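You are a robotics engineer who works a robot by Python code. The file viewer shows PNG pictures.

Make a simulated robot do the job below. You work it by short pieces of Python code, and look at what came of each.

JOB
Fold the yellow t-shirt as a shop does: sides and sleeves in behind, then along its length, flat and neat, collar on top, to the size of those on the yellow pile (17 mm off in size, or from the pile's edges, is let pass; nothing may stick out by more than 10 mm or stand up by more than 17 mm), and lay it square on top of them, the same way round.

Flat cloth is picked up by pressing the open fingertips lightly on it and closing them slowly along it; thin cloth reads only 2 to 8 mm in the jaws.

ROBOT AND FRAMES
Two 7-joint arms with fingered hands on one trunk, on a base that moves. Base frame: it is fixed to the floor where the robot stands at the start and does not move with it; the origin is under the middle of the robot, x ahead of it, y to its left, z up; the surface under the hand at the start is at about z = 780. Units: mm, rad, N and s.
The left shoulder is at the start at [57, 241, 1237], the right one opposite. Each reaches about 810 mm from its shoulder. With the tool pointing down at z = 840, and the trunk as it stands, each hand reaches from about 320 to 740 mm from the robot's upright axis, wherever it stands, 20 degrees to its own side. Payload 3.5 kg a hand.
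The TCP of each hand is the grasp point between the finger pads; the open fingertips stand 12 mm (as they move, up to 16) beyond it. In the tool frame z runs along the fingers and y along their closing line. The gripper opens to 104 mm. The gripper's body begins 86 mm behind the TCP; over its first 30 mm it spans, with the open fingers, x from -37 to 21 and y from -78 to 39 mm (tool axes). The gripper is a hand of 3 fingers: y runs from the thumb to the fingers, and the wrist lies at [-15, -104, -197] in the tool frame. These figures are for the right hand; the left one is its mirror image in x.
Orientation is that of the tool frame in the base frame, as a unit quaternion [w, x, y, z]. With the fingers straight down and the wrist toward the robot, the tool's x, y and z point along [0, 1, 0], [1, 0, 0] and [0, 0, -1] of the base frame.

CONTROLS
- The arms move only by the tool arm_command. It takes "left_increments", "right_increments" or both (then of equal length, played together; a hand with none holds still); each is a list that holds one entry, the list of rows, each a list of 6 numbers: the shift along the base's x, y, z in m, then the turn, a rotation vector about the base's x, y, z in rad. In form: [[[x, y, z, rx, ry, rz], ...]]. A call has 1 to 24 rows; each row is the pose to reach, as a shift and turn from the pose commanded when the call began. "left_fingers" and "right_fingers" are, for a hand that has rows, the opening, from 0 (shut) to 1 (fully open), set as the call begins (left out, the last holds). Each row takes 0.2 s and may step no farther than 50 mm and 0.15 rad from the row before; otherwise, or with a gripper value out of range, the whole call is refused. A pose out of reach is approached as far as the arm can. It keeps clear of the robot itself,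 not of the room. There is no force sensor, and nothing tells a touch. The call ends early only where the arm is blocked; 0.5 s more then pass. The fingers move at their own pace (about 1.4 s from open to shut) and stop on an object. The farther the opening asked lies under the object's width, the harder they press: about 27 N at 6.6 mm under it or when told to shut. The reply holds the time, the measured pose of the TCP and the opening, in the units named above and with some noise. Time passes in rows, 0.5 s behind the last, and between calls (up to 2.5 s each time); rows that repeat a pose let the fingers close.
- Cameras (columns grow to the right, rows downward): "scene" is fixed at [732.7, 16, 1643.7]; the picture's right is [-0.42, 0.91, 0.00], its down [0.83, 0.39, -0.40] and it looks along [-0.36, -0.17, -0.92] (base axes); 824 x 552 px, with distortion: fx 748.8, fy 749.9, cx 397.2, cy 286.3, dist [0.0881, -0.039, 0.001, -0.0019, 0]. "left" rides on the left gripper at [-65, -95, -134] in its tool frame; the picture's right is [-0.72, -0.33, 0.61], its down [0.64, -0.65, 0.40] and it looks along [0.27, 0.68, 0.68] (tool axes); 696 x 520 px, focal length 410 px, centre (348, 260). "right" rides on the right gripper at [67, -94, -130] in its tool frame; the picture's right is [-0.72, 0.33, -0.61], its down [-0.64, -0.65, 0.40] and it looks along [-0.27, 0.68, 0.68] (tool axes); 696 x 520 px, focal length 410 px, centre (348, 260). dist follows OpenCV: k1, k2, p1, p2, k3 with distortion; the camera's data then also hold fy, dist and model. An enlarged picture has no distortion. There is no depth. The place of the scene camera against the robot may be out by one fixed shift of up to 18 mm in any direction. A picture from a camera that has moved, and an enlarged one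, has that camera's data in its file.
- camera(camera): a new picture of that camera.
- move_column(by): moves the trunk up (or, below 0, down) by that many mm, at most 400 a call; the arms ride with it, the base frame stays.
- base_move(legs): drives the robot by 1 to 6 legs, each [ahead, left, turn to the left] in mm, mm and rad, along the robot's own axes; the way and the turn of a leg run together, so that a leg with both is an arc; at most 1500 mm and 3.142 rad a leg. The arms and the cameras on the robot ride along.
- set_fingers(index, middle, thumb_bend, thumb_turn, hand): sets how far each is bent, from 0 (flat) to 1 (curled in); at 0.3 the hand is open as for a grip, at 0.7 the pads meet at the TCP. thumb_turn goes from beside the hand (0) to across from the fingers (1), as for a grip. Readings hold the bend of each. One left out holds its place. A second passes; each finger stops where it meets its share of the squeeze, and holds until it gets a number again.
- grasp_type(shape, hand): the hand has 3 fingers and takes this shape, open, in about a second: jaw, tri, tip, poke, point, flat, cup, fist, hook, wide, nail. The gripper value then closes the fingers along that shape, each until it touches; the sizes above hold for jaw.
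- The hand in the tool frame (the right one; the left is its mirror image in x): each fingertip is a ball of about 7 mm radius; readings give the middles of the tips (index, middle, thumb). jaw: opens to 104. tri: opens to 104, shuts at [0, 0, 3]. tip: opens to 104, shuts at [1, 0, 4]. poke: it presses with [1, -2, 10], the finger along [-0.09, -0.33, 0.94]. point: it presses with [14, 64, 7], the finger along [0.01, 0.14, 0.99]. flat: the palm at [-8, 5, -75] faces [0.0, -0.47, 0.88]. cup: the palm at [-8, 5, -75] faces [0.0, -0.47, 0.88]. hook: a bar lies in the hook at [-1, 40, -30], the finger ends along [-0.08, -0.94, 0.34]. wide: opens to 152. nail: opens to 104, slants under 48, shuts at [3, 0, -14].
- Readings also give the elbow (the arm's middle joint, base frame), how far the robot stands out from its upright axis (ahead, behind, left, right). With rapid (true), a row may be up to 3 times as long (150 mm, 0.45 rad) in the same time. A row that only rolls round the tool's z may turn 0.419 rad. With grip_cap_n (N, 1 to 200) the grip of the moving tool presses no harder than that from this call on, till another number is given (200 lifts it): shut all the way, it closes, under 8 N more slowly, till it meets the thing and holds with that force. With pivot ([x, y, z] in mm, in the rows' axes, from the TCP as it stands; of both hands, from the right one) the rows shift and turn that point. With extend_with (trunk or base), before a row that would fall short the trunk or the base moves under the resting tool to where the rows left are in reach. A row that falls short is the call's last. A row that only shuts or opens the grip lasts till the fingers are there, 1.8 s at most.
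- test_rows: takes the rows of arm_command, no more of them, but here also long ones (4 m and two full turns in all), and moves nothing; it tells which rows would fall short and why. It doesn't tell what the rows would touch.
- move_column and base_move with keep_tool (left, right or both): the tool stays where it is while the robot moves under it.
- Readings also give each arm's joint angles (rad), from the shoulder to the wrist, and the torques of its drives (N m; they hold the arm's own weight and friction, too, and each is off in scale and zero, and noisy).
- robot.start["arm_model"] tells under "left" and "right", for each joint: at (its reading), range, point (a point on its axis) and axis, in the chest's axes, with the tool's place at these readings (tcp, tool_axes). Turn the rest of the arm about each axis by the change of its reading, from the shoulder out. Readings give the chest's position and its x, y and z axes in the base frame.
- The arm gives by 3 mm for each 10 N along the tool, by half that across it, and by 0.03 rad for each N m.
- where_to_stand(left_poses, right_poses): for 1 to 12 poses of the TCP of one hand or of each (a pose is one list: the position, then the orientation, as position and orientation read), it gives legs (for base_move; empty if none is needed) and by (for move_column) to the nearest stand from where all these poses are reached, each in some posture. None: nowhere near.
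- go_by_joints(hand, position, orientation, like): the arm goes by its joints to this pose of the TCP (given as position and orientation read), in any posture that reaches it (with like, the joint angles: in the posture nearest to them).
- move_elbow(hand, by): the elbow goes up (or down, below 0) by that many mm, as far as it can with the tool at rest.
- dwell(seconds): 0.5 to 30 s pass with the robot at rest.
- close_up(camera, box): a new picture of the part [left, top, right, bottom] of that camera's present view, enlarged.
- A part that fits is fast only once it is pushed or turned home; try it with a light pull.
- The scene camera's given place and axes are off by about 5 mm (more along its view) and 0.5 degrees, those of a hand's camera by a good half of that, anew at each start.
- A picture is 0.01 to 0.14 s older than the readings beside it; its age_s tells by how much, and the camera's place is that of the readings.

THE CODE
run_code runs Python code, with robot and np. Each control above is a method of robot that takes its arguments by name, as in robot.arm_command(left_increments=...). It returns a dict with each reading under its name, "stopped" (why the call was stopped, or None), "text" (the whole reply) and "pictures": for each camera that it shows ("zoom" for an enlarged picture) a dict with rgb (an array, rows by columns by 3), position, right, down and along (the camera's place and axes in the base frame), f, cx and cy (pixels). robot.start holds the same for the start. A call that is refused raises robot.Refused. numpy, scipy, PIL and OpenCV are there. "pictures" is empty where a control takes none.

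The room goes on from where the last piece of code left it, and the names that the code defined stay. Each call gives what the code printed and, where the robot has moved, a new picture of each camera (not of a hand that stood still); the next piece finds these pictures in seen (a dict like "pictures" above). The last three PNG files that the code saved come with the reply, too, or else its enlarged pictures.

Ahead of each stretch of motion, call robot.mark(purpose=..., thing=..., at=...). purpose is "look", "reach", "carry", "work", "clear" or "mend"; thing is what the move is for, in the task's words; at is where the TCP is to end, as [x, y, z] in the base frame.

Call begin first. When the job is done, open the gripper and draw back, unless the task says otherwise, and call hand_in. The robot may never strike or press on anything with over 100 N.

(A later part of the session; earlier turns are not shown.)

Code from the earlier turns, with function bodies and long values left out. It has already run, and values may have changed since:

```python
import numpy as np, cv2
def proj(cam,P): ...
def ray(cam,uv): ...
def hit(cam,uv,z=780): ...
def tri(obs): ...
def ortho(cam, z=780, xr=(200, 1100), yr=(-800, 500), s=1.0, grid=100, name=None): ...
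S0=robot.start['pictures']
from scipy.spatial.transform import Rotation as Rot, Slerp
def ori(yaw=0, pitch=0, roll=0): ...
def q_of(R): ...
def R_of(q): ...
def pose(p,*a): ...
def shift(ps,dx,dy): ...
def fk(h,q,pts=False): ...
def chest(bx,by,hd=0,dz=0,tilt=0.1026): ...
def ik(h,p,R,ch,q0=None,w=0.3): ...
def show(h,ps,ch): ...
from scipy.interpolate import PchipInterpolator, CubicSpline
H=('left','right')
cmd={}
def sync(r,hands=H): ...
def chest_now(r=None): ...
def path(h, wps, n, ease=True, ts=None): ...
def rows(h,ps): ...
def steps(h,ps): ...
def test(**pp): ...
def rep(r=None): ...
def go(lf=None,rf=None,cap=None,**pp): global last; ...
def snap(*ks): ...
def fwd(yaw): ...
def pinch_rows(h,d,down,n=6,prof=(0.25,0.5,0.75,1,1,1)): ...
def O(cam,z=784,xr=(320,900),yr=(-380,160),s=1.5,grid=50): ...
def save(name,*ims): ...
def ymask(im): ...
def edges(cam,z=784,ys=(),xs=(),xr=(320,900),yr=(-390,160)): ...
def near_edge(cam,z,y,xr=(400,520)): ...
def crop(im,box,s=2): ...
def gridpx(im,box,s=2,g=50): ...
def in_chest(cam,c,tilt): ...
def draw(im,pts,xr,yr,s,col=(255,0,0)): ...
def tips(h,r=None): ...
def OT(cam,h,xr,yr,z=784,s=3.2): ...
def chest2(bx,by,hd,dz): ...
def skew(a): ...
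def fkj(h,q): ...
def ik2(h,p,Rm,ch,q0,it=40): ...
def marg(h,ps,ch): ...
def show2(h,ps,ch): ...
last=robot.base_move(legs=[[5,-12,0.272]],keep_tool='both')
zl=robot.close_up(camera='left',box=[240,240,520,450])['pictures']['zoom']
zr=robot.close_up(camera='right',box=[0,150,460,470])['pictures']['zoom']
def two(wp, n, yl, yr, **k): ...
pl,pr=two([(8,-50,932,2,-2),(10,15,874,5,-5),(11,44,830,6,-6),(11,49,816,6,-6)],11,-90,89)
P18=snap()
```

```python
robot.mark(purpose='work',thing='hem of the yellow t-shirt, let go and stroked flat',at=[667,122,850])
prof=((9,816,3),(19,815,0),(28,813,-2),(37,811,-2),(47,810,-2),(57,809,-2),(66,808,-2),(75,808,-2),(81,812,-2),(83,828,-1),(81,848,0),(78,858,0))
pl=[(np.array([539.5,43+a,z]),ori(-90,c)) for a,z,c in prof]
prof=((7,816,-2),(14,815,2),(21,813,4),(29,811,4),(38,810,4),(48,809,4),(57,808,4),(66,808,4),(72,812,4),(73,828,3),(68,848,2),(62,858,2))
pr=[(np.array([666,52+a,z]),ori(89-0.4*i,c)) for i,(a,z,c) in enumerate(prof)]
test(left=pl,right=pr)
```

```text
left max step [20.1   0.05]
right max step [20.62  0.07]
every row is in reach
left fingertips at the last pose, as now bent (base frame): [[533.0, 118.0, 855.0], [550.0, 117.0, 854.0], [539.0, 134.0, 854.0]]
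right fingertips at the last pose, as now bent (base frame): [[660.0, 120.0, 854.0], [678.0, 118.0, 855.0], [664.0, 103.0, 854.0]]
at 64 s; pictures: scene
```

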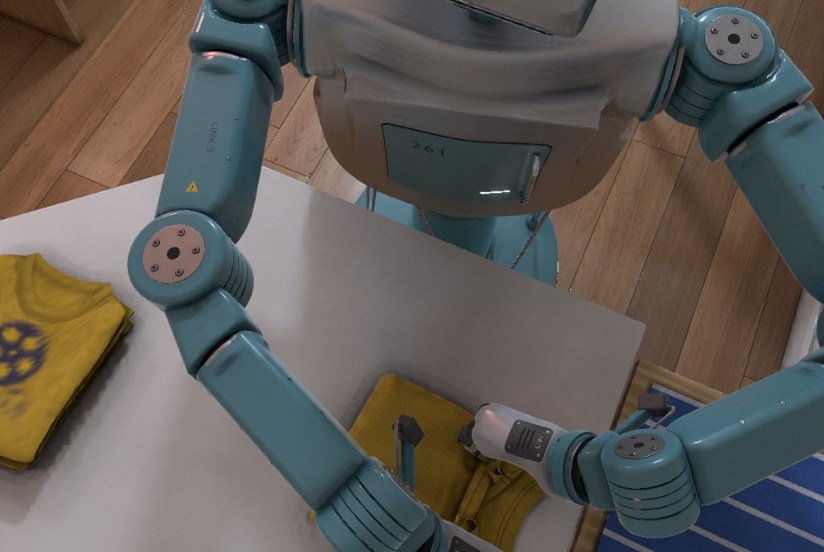

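```python
go(left=pl,right=pr,lf=0.45,rf=0.45)
P19=snap()
save('a.png',O(P19['scene'],z=792,s=3,grid=20,xr=(480,720),yr=(-170,140)))
save('b.png',O(P19['left'],z=792,s=2.6,grid=20,xr=(480,720),yr=(-170,140)),O(P19['right'],z=792,s=2.6,grid=20,xr=(480,720),yr=(-170,140)))
```

```text
t 67.0 stopped None chest [175.9, -140.3, 1025.0]
left [539.2 121.1 858.6] dev [-0.3  0.1  0.6] [-0. -0. -0.] w 44.9 bend [0.52, 0.52, 0.53, 1.0]
   tips [[532.9, 90.4, 854.4], [550.3, 91.2, 855.0], [539.0, 152.1, 855.9]] q [1.868, 0.78, -1.415, 1.6, 2.112, -1.367, -1.045] tau [13.9, -0.32, 5.95, -0.7, 0.49, -0.01, 0.24] elbow [303.0, 345.0, 1017.0]
right [665.2 113.3 858.6] dev [-0.8 -0.7  0.6] [-0. -0.  0.] w 45.1 bend [0.52, 0.52, 0.52, 1.0]
   tips [[661.9, 145.6, 856.1], [679.2, 143.1, 855.2], [662.6, 81.6, 854.0]] q [1.895, -0.052, -1.426, 0.852, 1.696, -1.035, -0.354] tau [16.3, 0.13, 5.42, 1.05, 0.32, 0.45, 0.13] elbow [536.0, -243.0, 1024.0]
["left joints allow a turn about the tool's z of: [1.745, -3.316]", "right joints allow a turn about the tool's z of: [1.222, -0.175]"]
at 67 s; pictures: scene, right, left, a.png, b.png
```

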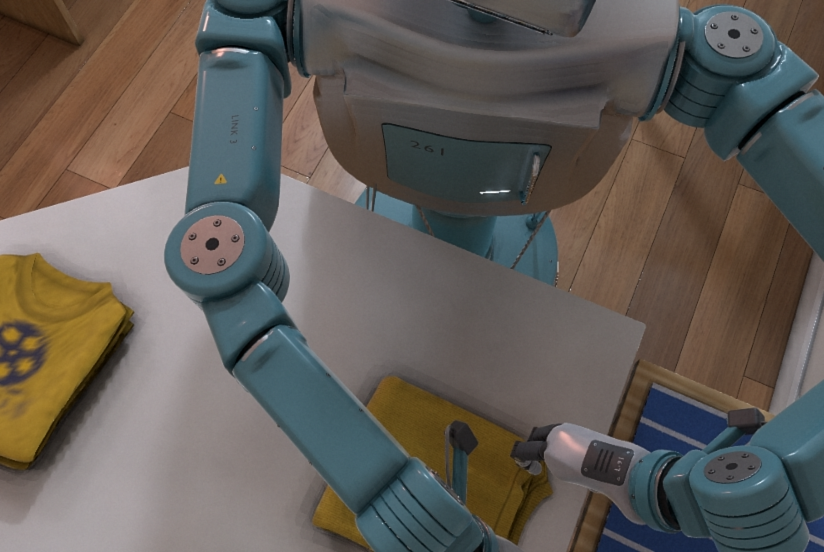

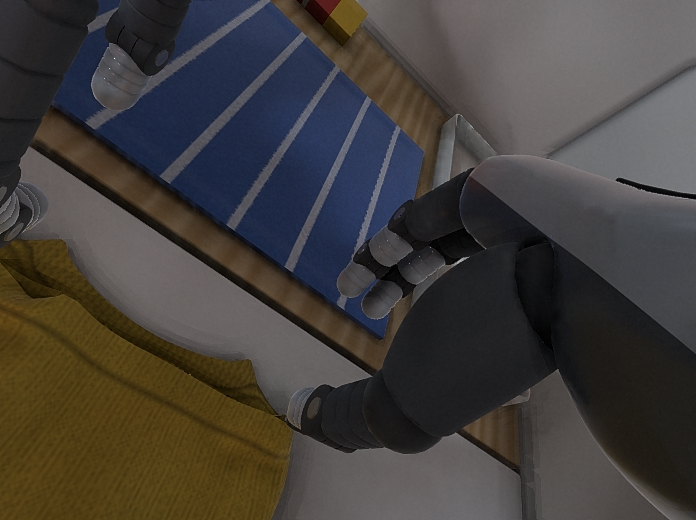

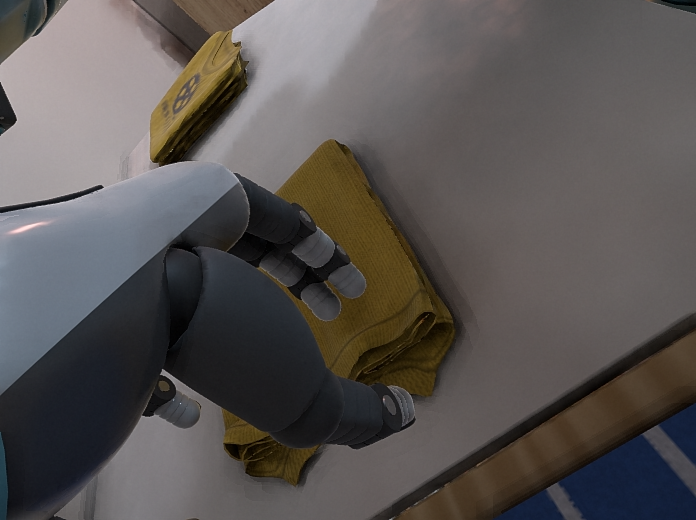

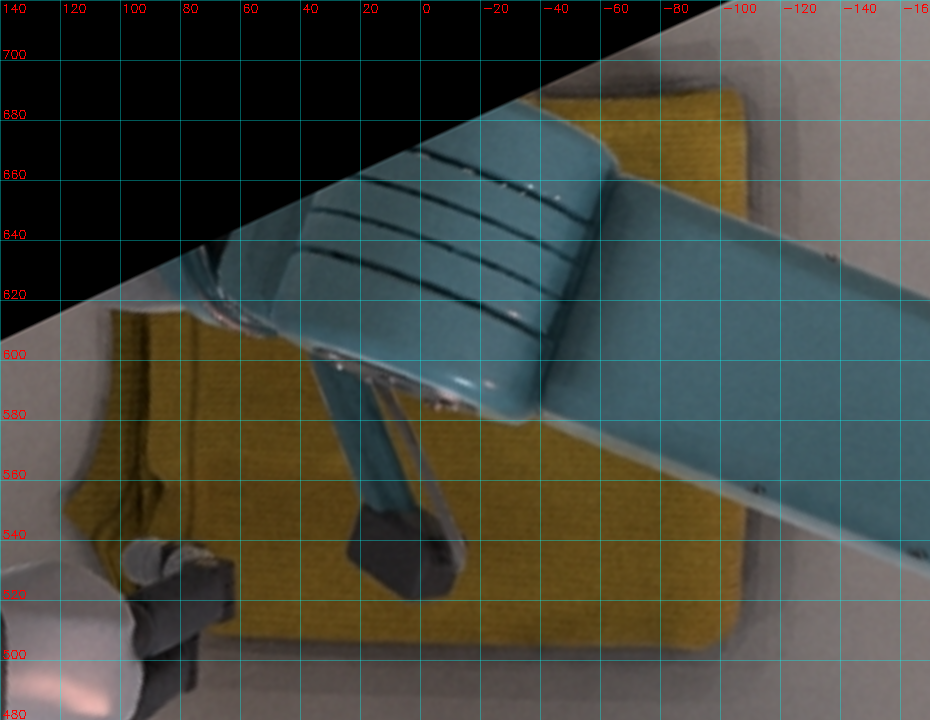

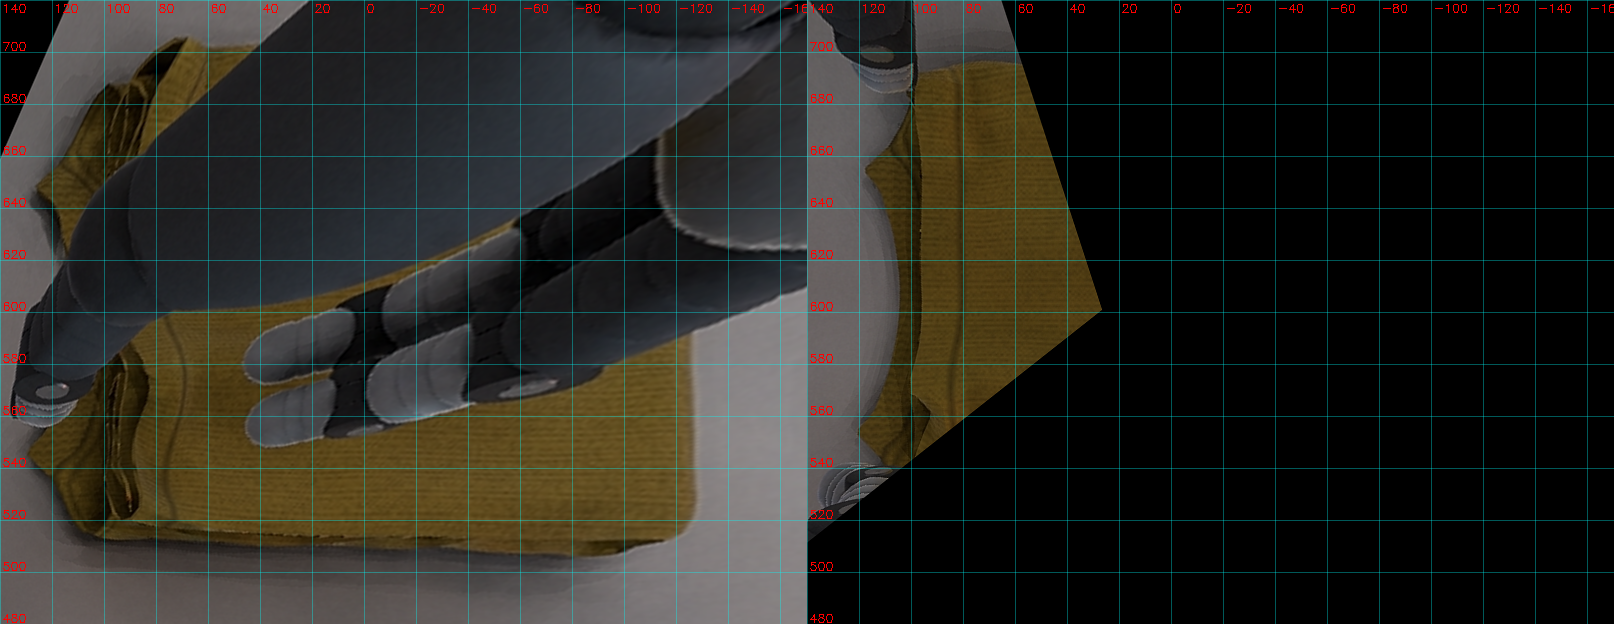

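```python
robot.mark(purpose='reach',thing='shoulders of the folded yellow t-shirt',at=[672,82,794])
print('tool z for roll +7:',ori(78,0,7).apply([0,0,1]))
pl=path('left',[((534,108,868),ori(-6,0,-3)),((533,88,832),ori(78,0,-6))],24,ts=[0,0.5,1],ease=False)
pr=path('right',[((672,96,852),ori(90,0)),((673,83,832),ori(96,-1))],24,ts=[0,0.5,1])
print('tool z left end',pl[-1][1].apply([0,0,1]))
test(left=pl,right=pr)
```

```text
tool z for roll +7: [-0.12  0.03 -0.99]
tool z left end [ 0.1  -0.02 -0.99]
left max step [5.21 0.12]
right max step [2.37 0.01]
every row is in reach
left fingertips at the last pose, as now bent (base frame): [[545.0, 117.0, 829.0], [528.0, 120.0, 827.0], [526.0, 58.0, 829.0]]
right fingertips at the last pose, as now bent (base frame): [[663.0, 113.0, 828.0], [680.0, 115.0, 828.0], [676.0, 51.0, 830.0]]
at 67 s; pictures: scene
```

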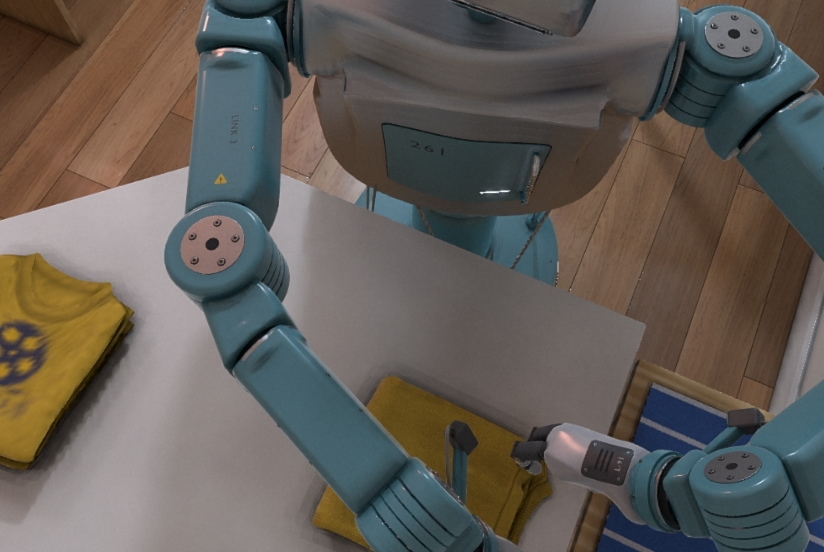

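```python
go(left=pl,right=pr,lf=0.39,rf=0.39)
P20=snap()
save('a.png',OT(P20['left'],'left',(480,720),(-20,150),z=790),OT(P20['right'],'right',(480,720),(-20,150),z=790),draw(OT(P20['scene'],'right',(480,720),(-20,150),z=790),tips('left'),(480,720),(-20,150),3.2))
```

```text
t 72.5 stopped None chest [176.4, -140.0, 1024.2]
left [532.5  88.4 832.2] dev [-0.5  0.4  0.2] [0. 0. 0.] w 40.3 bend [0.55, 0.54, 0.55, 1.0]
   tips [[544.5, 113.8, 829.5], [528.7, 118.1, 826.9], [526.7, 61.5, 829.0]] q [2.244, 0.33, -1.908, 2.0, 1.429, -1.789, 2.721] tau [12.66, 0.01, 4.99, -1.93, -0.44, -0.68, 0.15] elbow [379.0, 242.0, 1110.0]
right [672.3  83.5 832.6] dev [-0.7  0.5  0.6] [ 0.    0.   -0.01] w 40.7 bend [0.54, 0.54, 0.54, 1.0]
   tips [[664.3, 110.1, 829.0], [681.3, 111.2, 828.0], [675.3, 55.8, 830.3]] q [1.874, -0.045, -1.45, 0.747, 1.85, -1.129, -0.682] tau [16.9, -0.26, 4.72, 0.91, 0.36, 0.37, 0.13] elbow [537.0, -245.0, 1016.0]
["left joints allow a turn about the tool's z of: [1.92, -1.047]", "right joints allow a turn about the tool's z of: [1.745, -0.175]"]
at 72 s; pictures: scene, right, left, a.png
```

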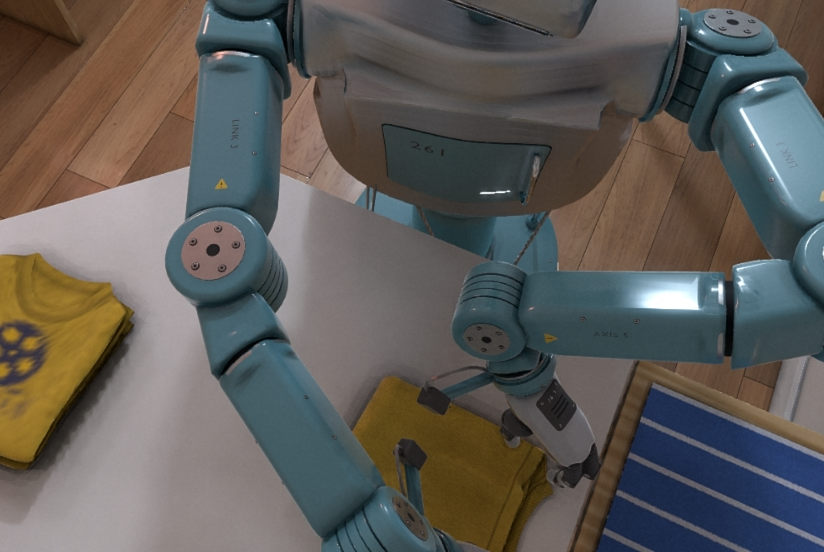

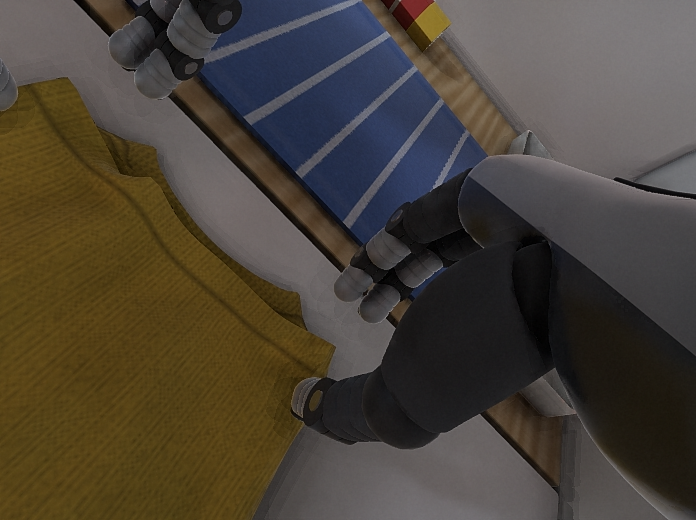

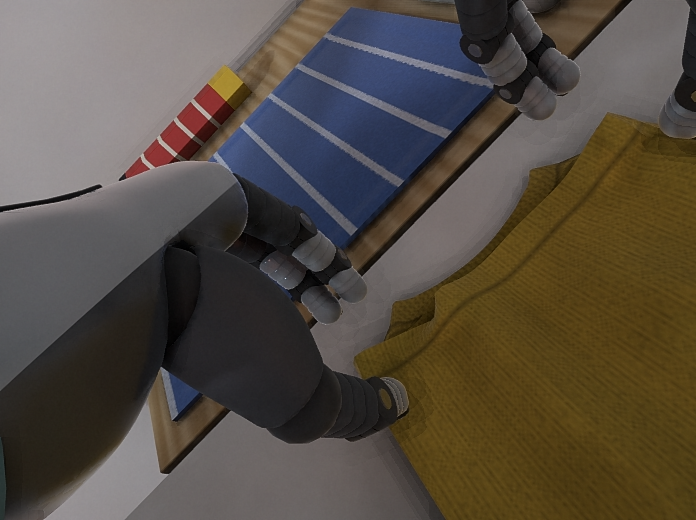

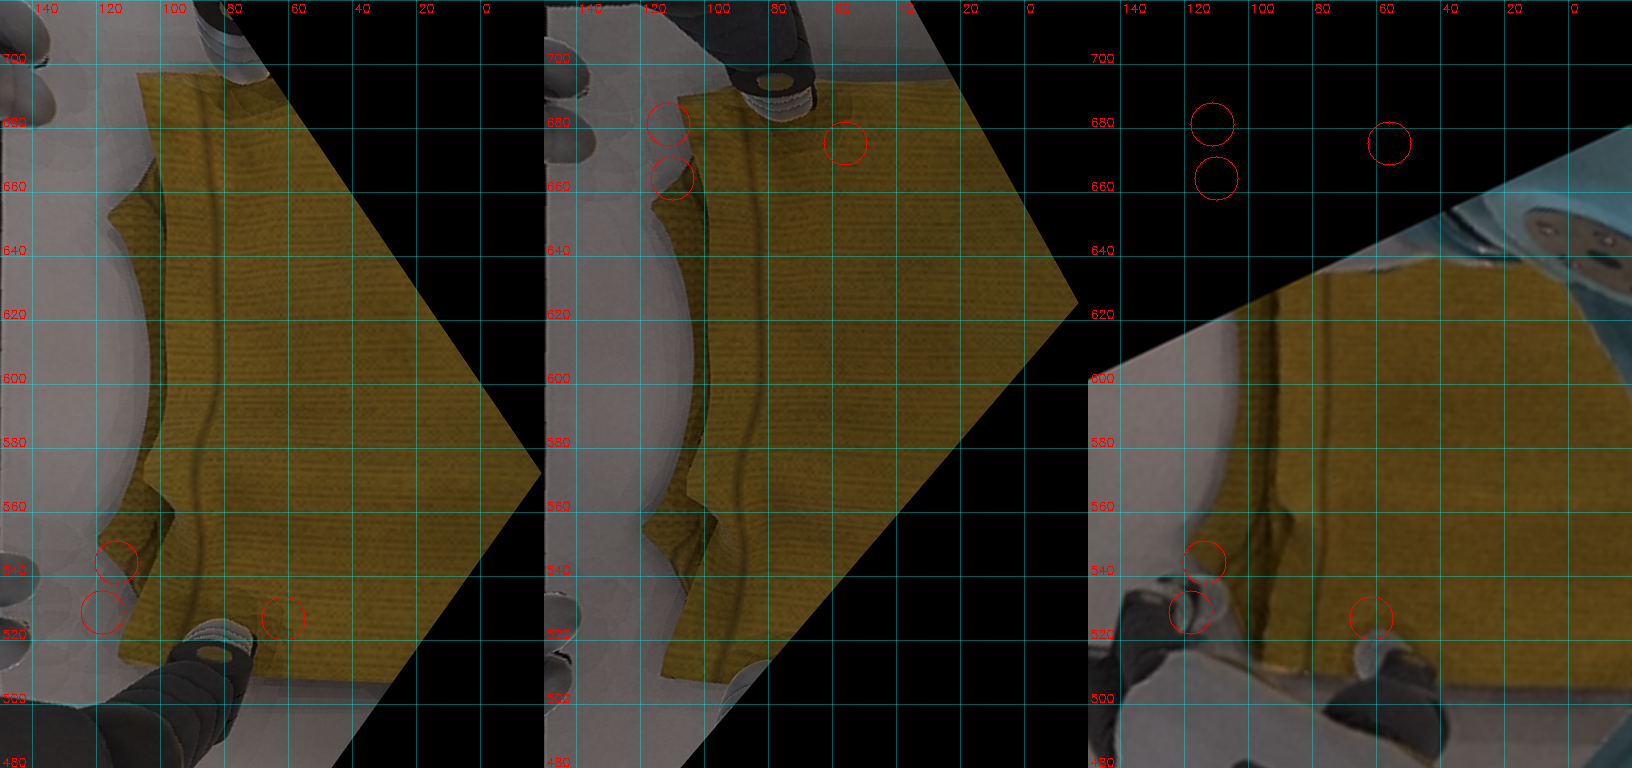

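```python
pl=path('left',[((535,87,792.5),ori(80,-3,-4))],5)
pr=path('right',[((671,83,792.3),ori(96,-3,0))],5)
test(left=pl,right=pr)
go(left=pl,right=pr)
go(left=pinch_rows('left',fwd(80)*-14,1.3,prof=(0.3,0.6,0.9,1,1,1,1,1)),right=pinch_rows('right',fwd(96)*-14,1.3,prof=(0.3,0.6,0.9,1,1,1,1,1)),lf=0,rf=0,cap=7)
zl=robot.close_up(camera='left',box=[240,60,696,450])['pictures']['zoom']
zr=robot.close_up(camera='right',box=[0,60,460,450])['pictures']['zoom']
zs=robot.close_up(camera='scene',box=[420,390,640,552])['pictures']['zoom']
save('b.png',zl['rgb'],zr['rgb']); save('a.png',zs['rgb'])
P21=snap()
```

```text
left max step [10.29  0.02]
right max step [10.33  0.01]
every row is in reach
left fingertips at the last pose, as now bent (base frame): [[545.0, 113.0, 788.0], [529.0, 116.0, 787.0], [530.0, 59.0, 791.0]]
right fingertips at the last pose, as now bent (base frame): [[662.0, 109.0, 788.0], [678.0, 111.0, 788.0], [673.0, 55.0, 791.0]]
t 73.9 stopped None chest [175.2, -140.3, 1024.6]
left [533.7  87.1 796.2] dev [-1.3  0.1  3.7] [-0. -0.  0.] w 40.7 bend [0.55, 0.54, 0.54, 1.0]
   tips [[544.7, 112.7, 791.8], [528.6, 116.3, 789.7], [527.3, 59.8, 794.7]] q [2.157, 0.332, -1.929, 1.95, 1.401, -1.742, 2.724] tau [10.36, 0.37, 3.05, -0.76, -0.02, 0.05, 0.08] elbow [385.1, 244.0, 1085.0]
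right [669.6  83.5 795.9] dev [-1.4  0.5  3.6] [-0.   -0.01 -0.  ] w 41.4 bend [0.54, 0.54, 0.54, 1.0]
   tips [[661.5, 109.9, 791.1], [678.5, 111.0, 790.3], [673.0, 54.5, 794.7]] q [1.817, -0.079, -1.47, 0.707, 1.808, -1.11, -0.709] tau [13.5, -0.91, 2.84, 0.77, 0.22, -0.02, 0.16] elbow [532.0, -236.0, 998.0]
["left joints allow a turn about the tool's z of: [2.094, -0.873]", "right joints allow a turn about the tool's z of: [1.396, -0.175]"]
t 76.1 stopped None chest [175.0, -140.1, 1024.4]
left [532.5  74.3 796.9] dev [-0.1  1.1  5.7] [ 0.   -0.01  0.  ] w 0.0 bend [0.7, 0.71, 0.64, 1.0]
   tips [[540.3, 75.9, 793.4], [521.8, 78.2, 790.7], [529.1, 57.5, 795.2]] q [2.15, 0.293, -1.915, 1.939, 1.414, -1.759, 2.752] tau [9.36, -0.51, 2.97, -0.45, 0.46, 0.6, 0.06] elbow [391.0, 234.0, 1084.0]
right [670.9  71.1 796.8] dev [-1.6  2.   5.8] [ 0.   -0.01 -0.  ] w 2.2 bend [0.7, 0.71, 0.63, 1.0]
   tips [[664.8, 73.7, 792.7], [682.2, 75.0, 792.5], [673.6, 53.4, 795.0]] q [1.813, -0.016, -1.468, 0.796, 1.796, -1.105, -0.679] tau [11.35, 0.43, 1.86, 0.34, -0.32, -0.27, 0.04] elbow [540.0, -253.0, 997.0]
["left joints allow a turn about the tool's z of: [2.094, -0.873]", "right joints allow a turn about the tool's z of: [1.571, -0.175]"]
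at 77 s; pictures: scene, right, left, b.png, a.png
```

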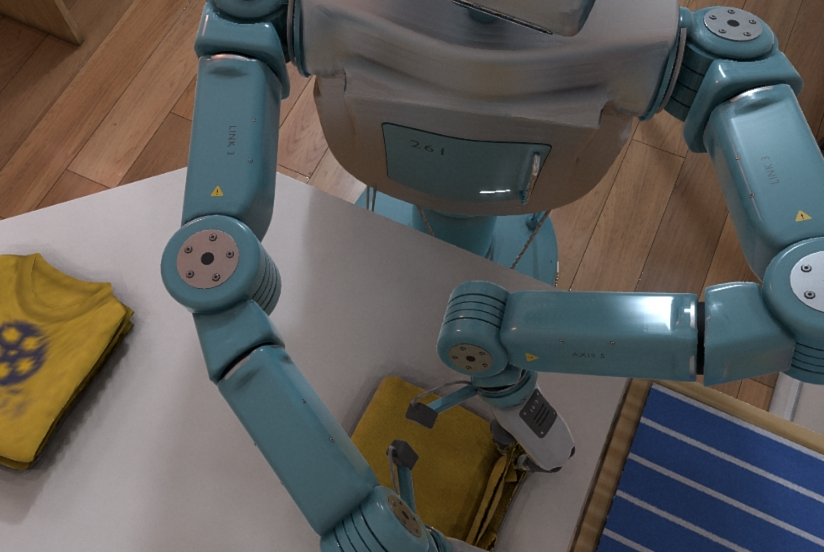

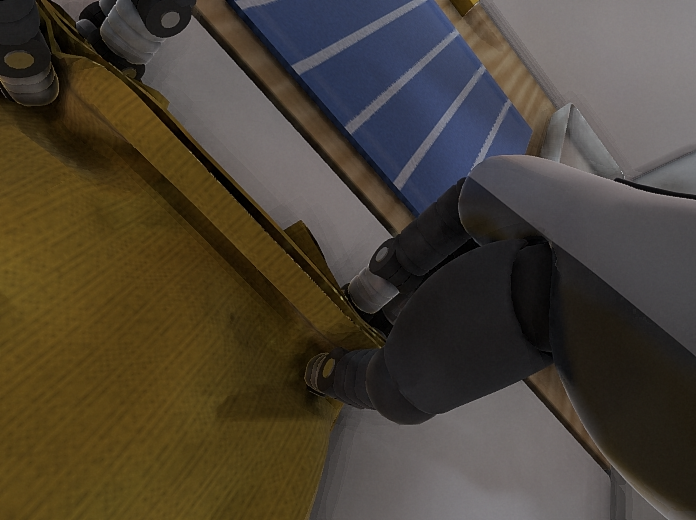

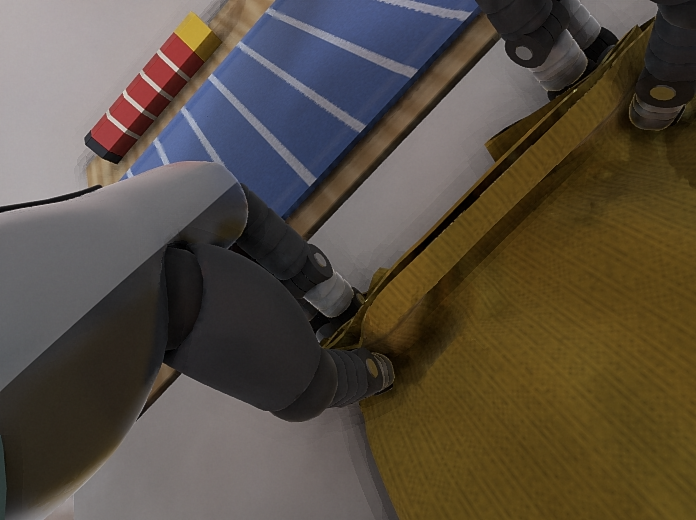

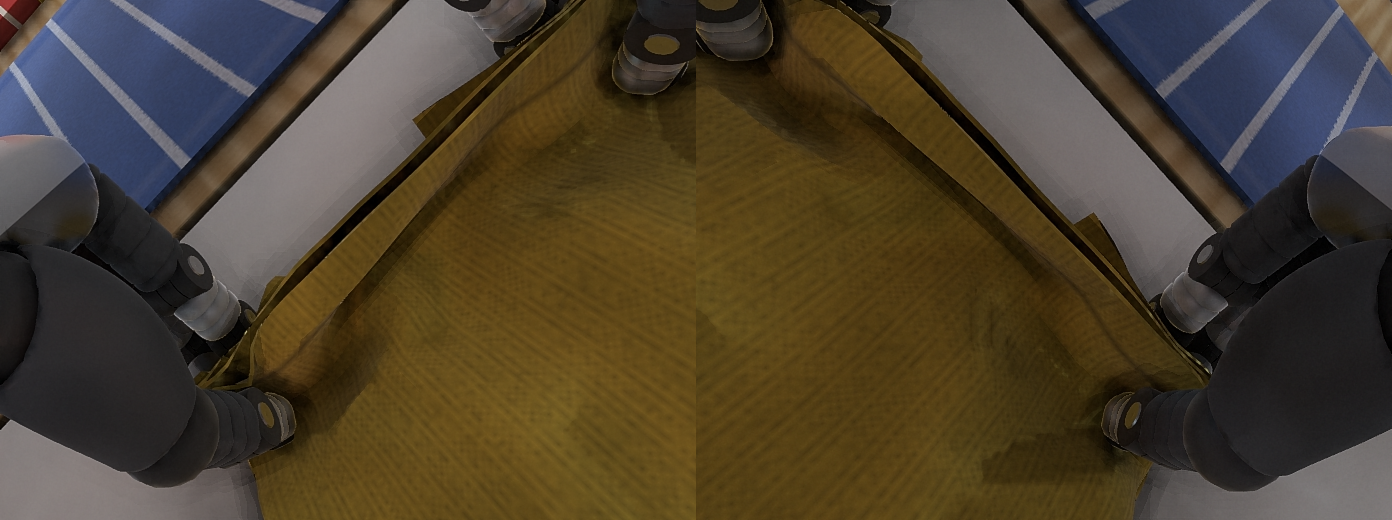

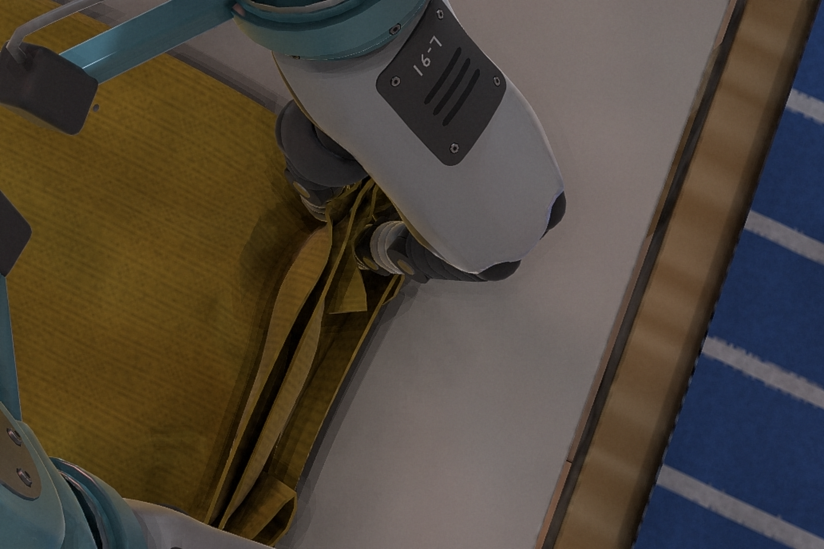

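```python
robot.mark(purpose='carry',thing='folded yellow t-shirt, to the yellow pile',at=[600,-567,842])
pL,RL=cmd['left']; pR,RR=cmd['right']
pl=path('left',[(pL+np.array([0,-5,32]),ori(79,0,-4)),(pL+np.array([0,-24,82]),ori(78,5,-4))],6)
pr=path('right',[(pR+np.array([0,-5,32]),ori(96,0,0)),(pR+np.array([0,-24,82]),ori(96,5,0))],6)
test(left=pl,right=pr)
go(left=pl,right=pr)
zs=robot.close_up(camera='scene',box=[360,350,640,552])['pictures']['zoom']
save('a.png',zs['rgb'])
```

```text
left max step [18.2   0.03]
right max step [18.2   0.03]
every row is in reach
left fingertips at the last pose, as now bent (base frame): [[539.0, 50.0, 870.0], [522.0, 56.0, 868.0], [528.0, 34.0, 869.0]]
right fingertips at the last pose, as now bent (base frame): [[666.0, 47.0, 870.0], [684.0, 49.0, 870.0], [674.0, 30.0, 869.0]]
t 79.1 stopped None chest [176.5, -139.8, 1023.4]
left [531.6  49.2 873.5] dev [-1.  -0.   0.3] [0. 0. 0.] w 0.0 bend [0.7, 0.7, 0.65, 1.0]
   tips [[538.4, 49.9, 870.1], [522.1, 56.0, 868.0], [527.8, 35.0, 868.9]] q [2.414, 0.127, -1.939, 1.892, 1.632, -1.803, 2.721] tau [13.11, 1.86, 4.67, -2.57, -0.33, -0.82, 0.11] elbow [384.0, 181.0, 1158.0]
right [671.6  45.1 874.2] dev [-0.9  0.   1.2] [-0. -0. -0.] w 0.0 bend [0.71, 0.71, 0.65, 1.0]
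   tips [[664.9, 46.5, 870.6], [682.6, 48.4, 870.0], [674.3, 30.3, 869.9]] q [1.895, 0.188, -1.401, 1.063, 1.88, -1.094, -0.602] tau [17.04, 0.02, 6.14, 0.59, 0.27, 0.49, 0.14] elbow [558.0, -312.0, 1023.0]
["left joints allow a turn about the tool's z of: [5.411, -1.047]", "right joints allow a turn about the tool's z of: [2.269, -0.349]"]
at 79 s; pictures: scene, right, left, a.png
```

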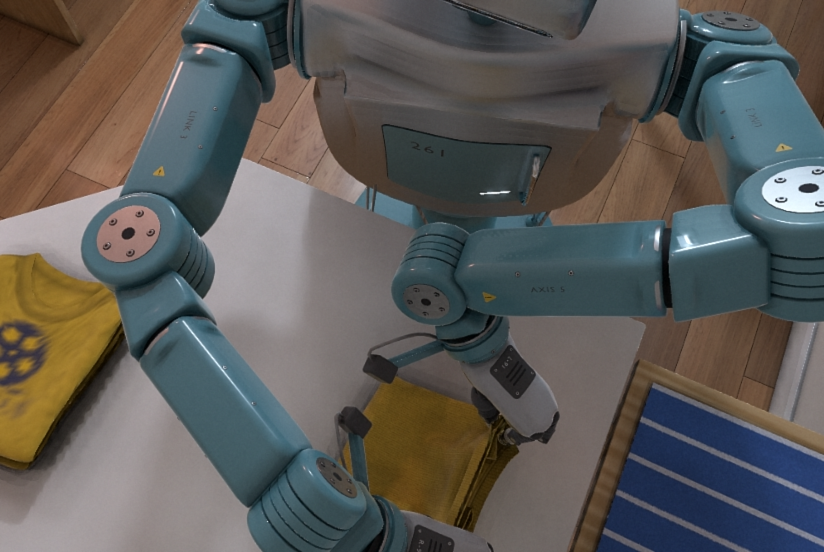

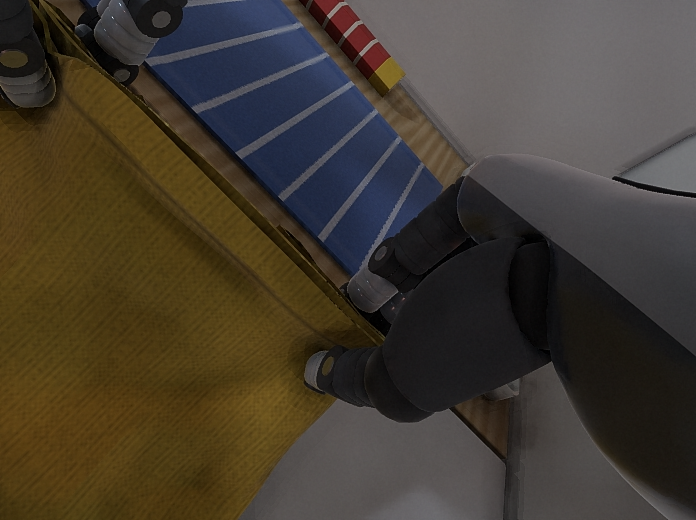

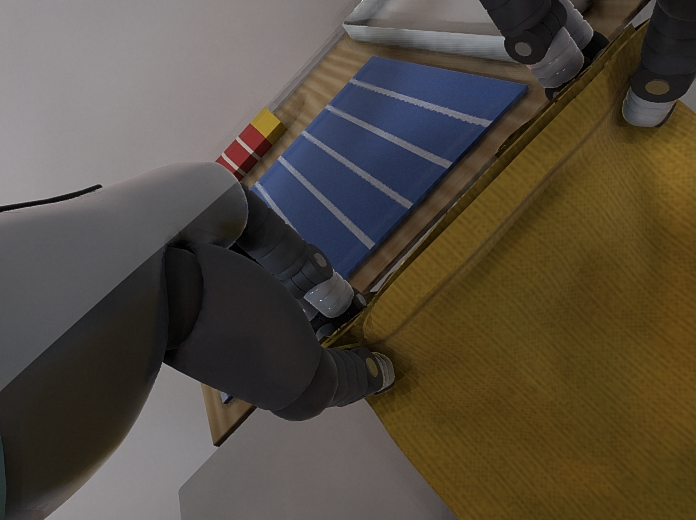

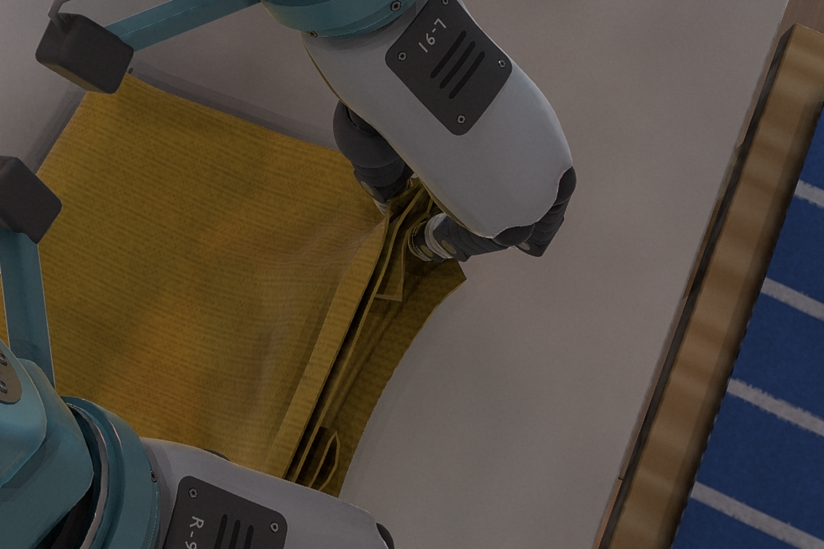

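```python
def frame(phi,pitch): return Rot.from_euler('z',phi,degrees=True)*Rot.from_euler('y',-pitch,degrees=True)
c0=(cmd['left'][0]+cmd['right'][0])/2; d=cmd['left'][0]-cmd['right'][0]; phi0=np.degrees(np.arctan2(-d[0],d[1])); print(c0,phi0,np.linalg.norm(d))
F0=frame(phi0,5); REL={h:(F0.inv().apply(cmd[h][0]-c0),F0.inv()*cmd[h][1]) for h in H}
def pair(c,phi,pitch):
    F=frame(phi,pitch); return {h:(np.array(c,float)+F.apply(REL[h][0]),F*REL[h][1]) for h in H}
def pairpath(wps,n,ts=None,ease=True):
    W=np.array(wps,float)
    if ts is None:
        dd=np.maximum(np.linalg.norm(np.diff(W[:,:3],axis=0),axis=1),3.5*np.linalg.norm(np.diff(W[:,3:],axis=0),axis=1)); ts=np.r_[0,np.cumsum(dd)]/dd.sum()
    u=np.arange(1,n+1)/n
    if ease: u=np.clip(0.4*u+0.6*(0.5-0.5*np.cos(np.pi*u)),0,1)
    V=PchipInterpolator(ts,W)(u); ps=[pair(v[:3],v[3],v[4]) for v in V]
    return {h:[p[h] for p in ps] for h in H}
W=[(*c0,phi0,5),(602,3,932,phi0,11),(602,-55,974,phi0-1,16),(602,-82,1008,82,20),(608,-82,1032,55,24),(630,-50,1038,15.8,28)]
pp=pairpath(W,24)
test(**pp)
```

```text
[602.52  47.14 873.1 ] 88.30653624980245 139.9557431755301
left max step [24.32  0.13]
right max step [27.11  0.13]
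every row is in reach
left fingertips at the last pose, as now bent (base frame): [[614.0, 12.0, 1036.0], [615.0, 29.0, 1036.0], [598.0, 18.0, 1029.0]]
right fingertips at the last pose, as now bent (base frame): [[650.0, -110.0, 1036.0], [657.0, -126.0, 1036.0], [638.0, -123.0, 1029.0]]
at 79 s; pictures: scene
```

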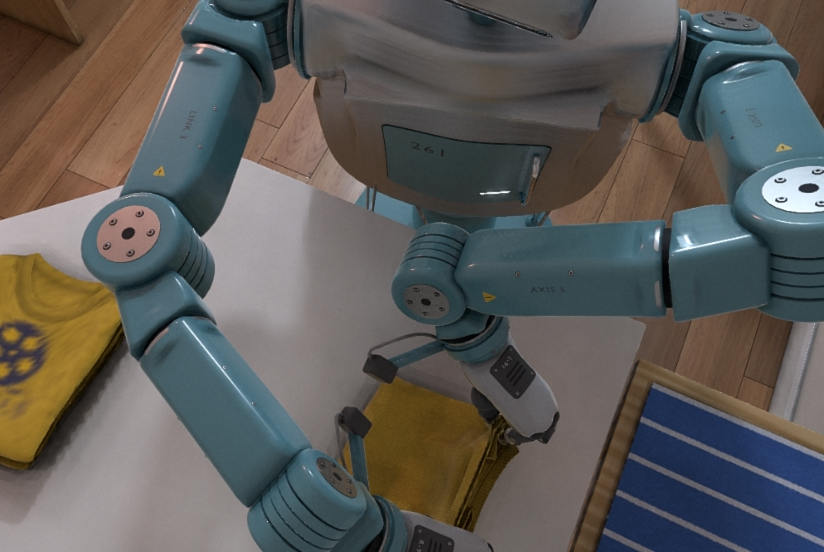

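```python
go(**pp)
P22=snap()
```

```text
t 84.5 stopped None chest [176.0, -140.3, 1024.9]
left [ 609.9   17.3 1038.6] dev [-1.  -0.   0.5] [0. 0. 0.] w 0.0 bend [0.7, 0.71, 0.66, 1.0]
   tips [[613.8, 11.4, 1035.8], [614.3, 29.3, 1037.6], [598.0, 15.8, 1030.3]] q [2.559, 0.497, -1.738, 2.094, 1.012, -1.285, 1.574] tau [11.38, 0.14, 5.15, -3.37, -0.84, -0.32, 0.2] elbow [311.0, 271.1, 1187.0]
right [ 648.4 -117.6 1038.8] dev [-0.7 -0.3  0.9] [-0.  0. -0.] w 0.0 bend [0.71, 0.71, 0.65, 1.0]
   tips [[649.0, -110.4, 1035.9], [656.2, -126.7, 1036.3], [637.6, -124.8, 1028.8]] q [2.272, 0.693, -1.426, 2.197, 0.918, -1.525, 1.346] tau [10.77, -0.82, 5.77, -2.17, -0.92, 0.0, 0.15] elbow [528.0, -468.0, 1115.0]
["left joints allow a turn about the tool's z of: [3.84, -1.92]", "right joints allow a turn about the tool's z of: [2.269, -4.014]"]
at 85 s; pictures: scene, right, left
```

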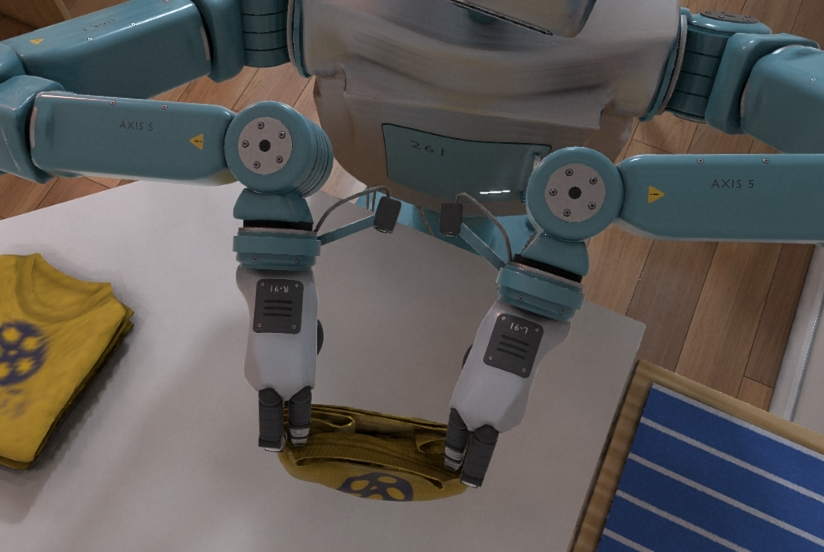

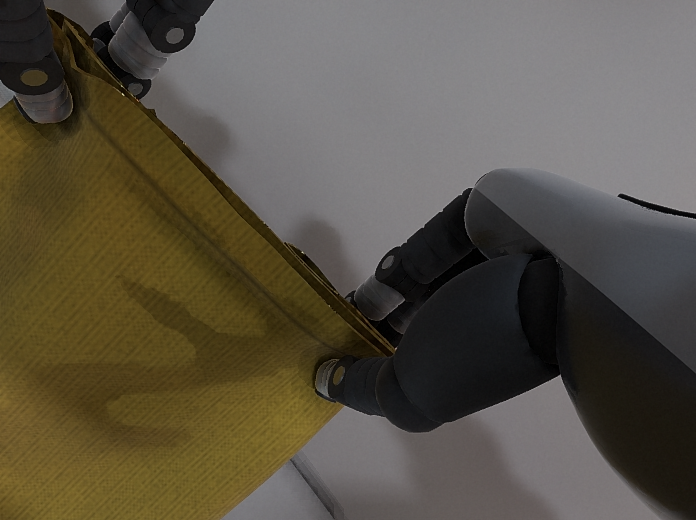

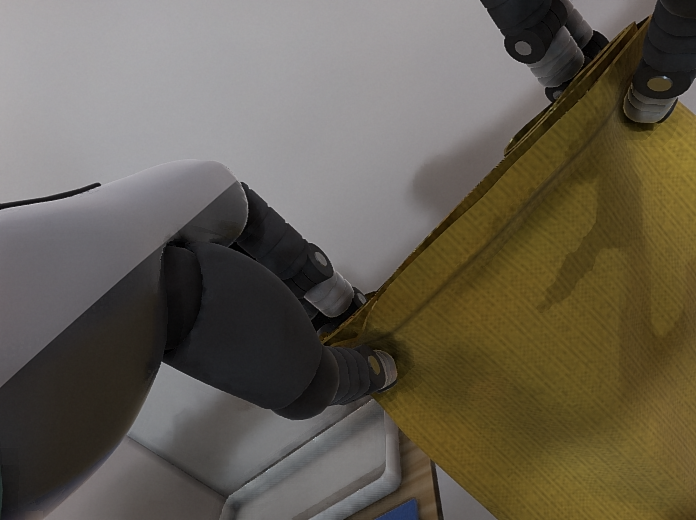

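```python
def handcam(h,p,R):
    s=-1 if h=='left' else 1; ref=S0[h]; R0_=R_of(robot.start[h+'_orientation']); p0=np.array(robot.start[h+'_position'])
    d=dict(ref); M=R*R0_.inv(); d['position']=np.array(p)+M.apply(ref['position']-p0)
    for k in ('right','down','along'): d[k]=M.apply(ref[k])
    return d
c61=handcam('left',(533.8,-131.2,952.2),ori(-90))
for uv in ((466,32),(430,68),(548,22),(625,88),(268,128)): print(uv,hit(c61,uv,0))
print(hit(S0['scene'],(80,44),0))
print(last['stands out'],last['robot x, y, heading'])
```

```text
(466, 32) [  -38.43 -1670.19     0.  ]
(430, 68) [  157.63 -1668.67     0.  ]
(548, 22) [ -194.18 -1350.64     0.  ]
(625, 88) [-102.62 -899.13    0.  ]
(268, 128) [  977.81 -2447.73     0.  ]
[ -198.12 -1364.86     0.  ]
[600.0, 240.0, 420.0, 480.0] [67.9, -170.7, 0.276]
at 85 s; pictures: none, as the robot has not moved
```

```python
old=dict(last)
last=robot.base_move(legs=[[-76,-294,-0.276]]); sync(last); rep(); print(last['robot x, y, heading'])
c0=(cmd['left'][0]+cmd['right'][0])/2; d=cmd['left'][0]-cmd['right'][0]; phi0=np.degrees(np.arctan2(-d[0],d[1])); print(c0,phi0,np.linalg.norm(d))
P23=snap()
zs=robot.close_up(camera='scene',box=[0,100,260,500])['pictures']['zoom']
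save('a.png',zs['rgb'])
```

```text
t 87.4 stopped None chest [145.6, -472.3, 1024.9]
left [ 606.1 -438.5 1038.6] dev [0. 0. 0.] [0. 0. 0.] w 0.0 bend [0.7, 0.71, 0.66, 1.0]
   tips [[608.3, -445.2, 1035.8], [613.5, -428.1, 1037.6], [594.3, -436.7, 1030.4]] q [2.559, 0.496, -1.738, 2.094, 1.012, -1.285, 1.576] tau [11.41, 0.09, 4.89, -3.62, -0.81, -0.25, 0.19] elbow [387.0, -113.0, 1187.0]
right [ 606.5 -578.4 1038.7] dev [0. 0. 0.] [0. 0. 0.] w 0.0 bend [0.71, 0.71, 0.65, 1.0]
   tips [[609.0, -571.7, 1035.8], [611.5, -589.3, 1036.2], [594.1, -582.4, 1028.7]] q [2.272, 0.693, -1.426, 2.196, 0.92, -1.524, 1.344] tau [11.29, -0.36, 5.82, -1.89, -0.88, 0.1, 0.11] elbow [395.0, -883.0, 1115.0]
[33.5, -470.6, -0.001]
[ 606.3  -508.45 1038.65] 0.16381879452179807 139.90060757552124
at 88 s; pictures: scene, right, left, a.png
```

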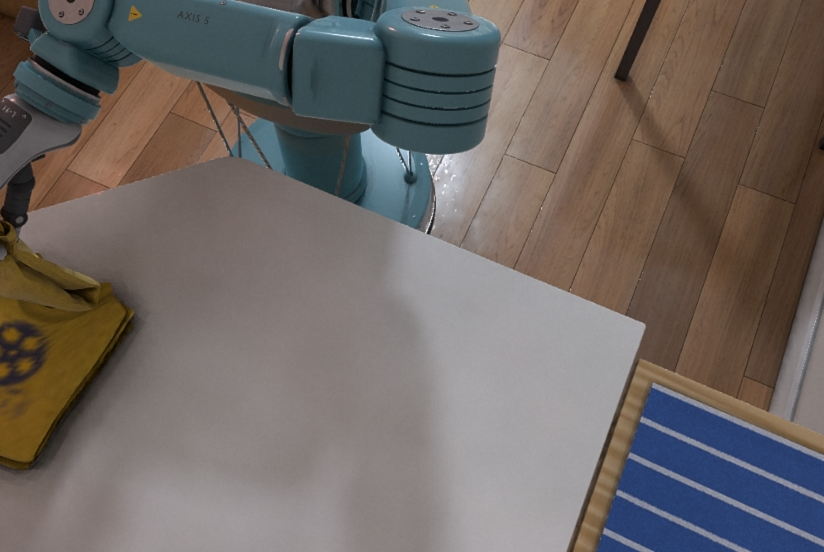

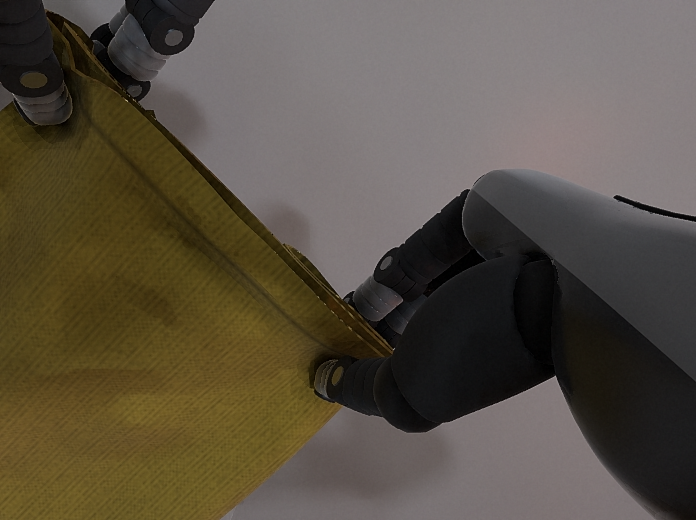

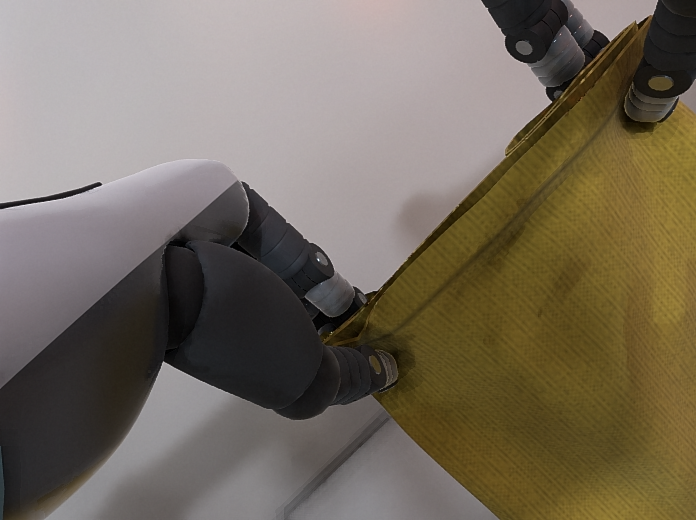

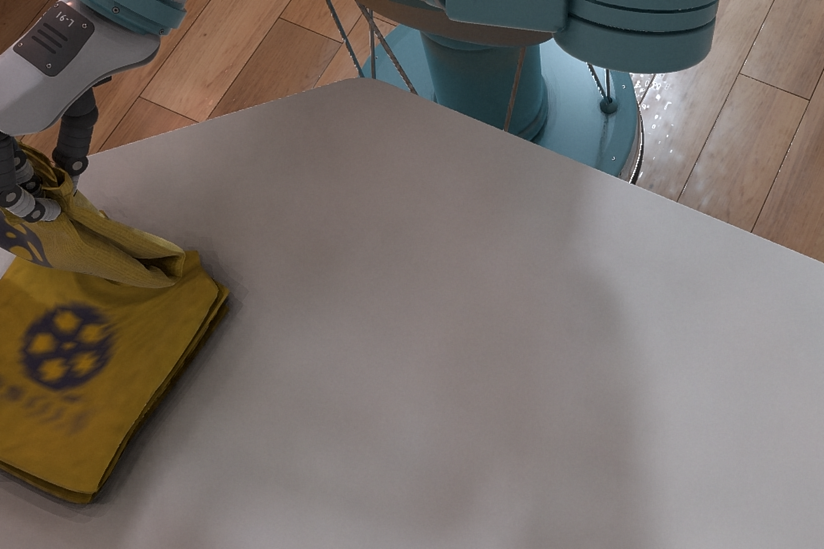

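```python
for uv in ((186,252),(185,268),(176,286)):
    r_=ray(zs,uv); print([np.round(zs['position']+r_*(y-zs['position'][1])/r_[1]).tolist() for y in (-413,-418,-423)])
z2_=robot.close_up(camera='scene',box=[0,180,150,340])['pictures']['zoom']; save('a.png',z2_['rgb'])
c0=c0+np.array([0.9,0,-0.6])
for h in H: cmd[h]=(cmd[h][0]+np.array([0.9,0,-0.6]),cmd[h][1])
F0=frame(phi0,28); REL={h:(F0.inv().apply(cmd[h][0]-c0),F0.inv()*cmd[h][1]) for h in H}
W=[(*c0,phi0,28),(720,-499,1040,0,28),(775,-497,1025,0,28),(772,-497,998,0,28),(735,-497,962,0,27),(690,-497,922,0,24),(645,-497,880,0,20),(612,-497,845,0,14)]
test(**pairpath(W,24))
for w in W[2:]:
    p=pair(w[:3],w[3],w[4])
    for h in H:
        q,m,P=ik2(h,p[h][0],p[h][1].as_matrix(),chest_now(),last[h+'_joint angles']); print(h,w[:3],'m %.2f'%m,np.round(P[3]),end=' | ')
    print()
```

```text
[[569.0, -413.0, 890.0], [567.0, -418.0, 881.0], [565.0, -423.0, 873.0]]
[[578.0, -413.0, 878.0], [576.0, -418.0, 869.0], [575.0, -423.0, 860.0]]
[[594.0, -413.0, 874.0], [592.0, -418.0, 865.0], [590.0, -423.0, 856.0]]
left max step [27.35  0.03]
right max step [27.35  0.03]
every row is in reach
left fingertips at the last pose, as now bent (base frame): [[613.0, -433.0, 842.0], [618.0, -417.0, 842.0], [597.0, -424.0, 839.0]]
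right fingertips at the last pose, as now bent (base frame): [[613.0, -560.0, 842.0], [616.0, -577.0, 841.0], [598.0, -571.0, 839.0]]
left (775, -497, 1025) m 0.77 [ 450. -150. 1081.] | right (775, -497, 1025) m 0.83 [ 441. -821. 1078.] | 
left (772, -497, 998) m 0.79 [ 451. -144. 1068.] | right (772, -497, 998) m 0.84 [ 441. -827. 1065.] | 
left (735, -497, 962) m 0.82 [ 445. -124. 1057.] | right (735, -497, 962) m 0.75 [ 433. -847. 1057.] | 
left (690, -497, 922) m 0.63 [ 440. -110. 1050.] | right (690, -497, 922) m 0.56 [ 426. -862. 1053.] | 
left (645, -497, 880) m 0.48 [ 437. -102. 1045.] | right (645, -497, 880) m 0.41 [ 422. -871. 1044.] | 
left (612, -497, 845) m 0.41 [ 437. -101. 1040.] | right (612, -497, 845) m 0.35 [ 421. -873. 1036.] |
at 88 s; pictures: scene, a.png
```

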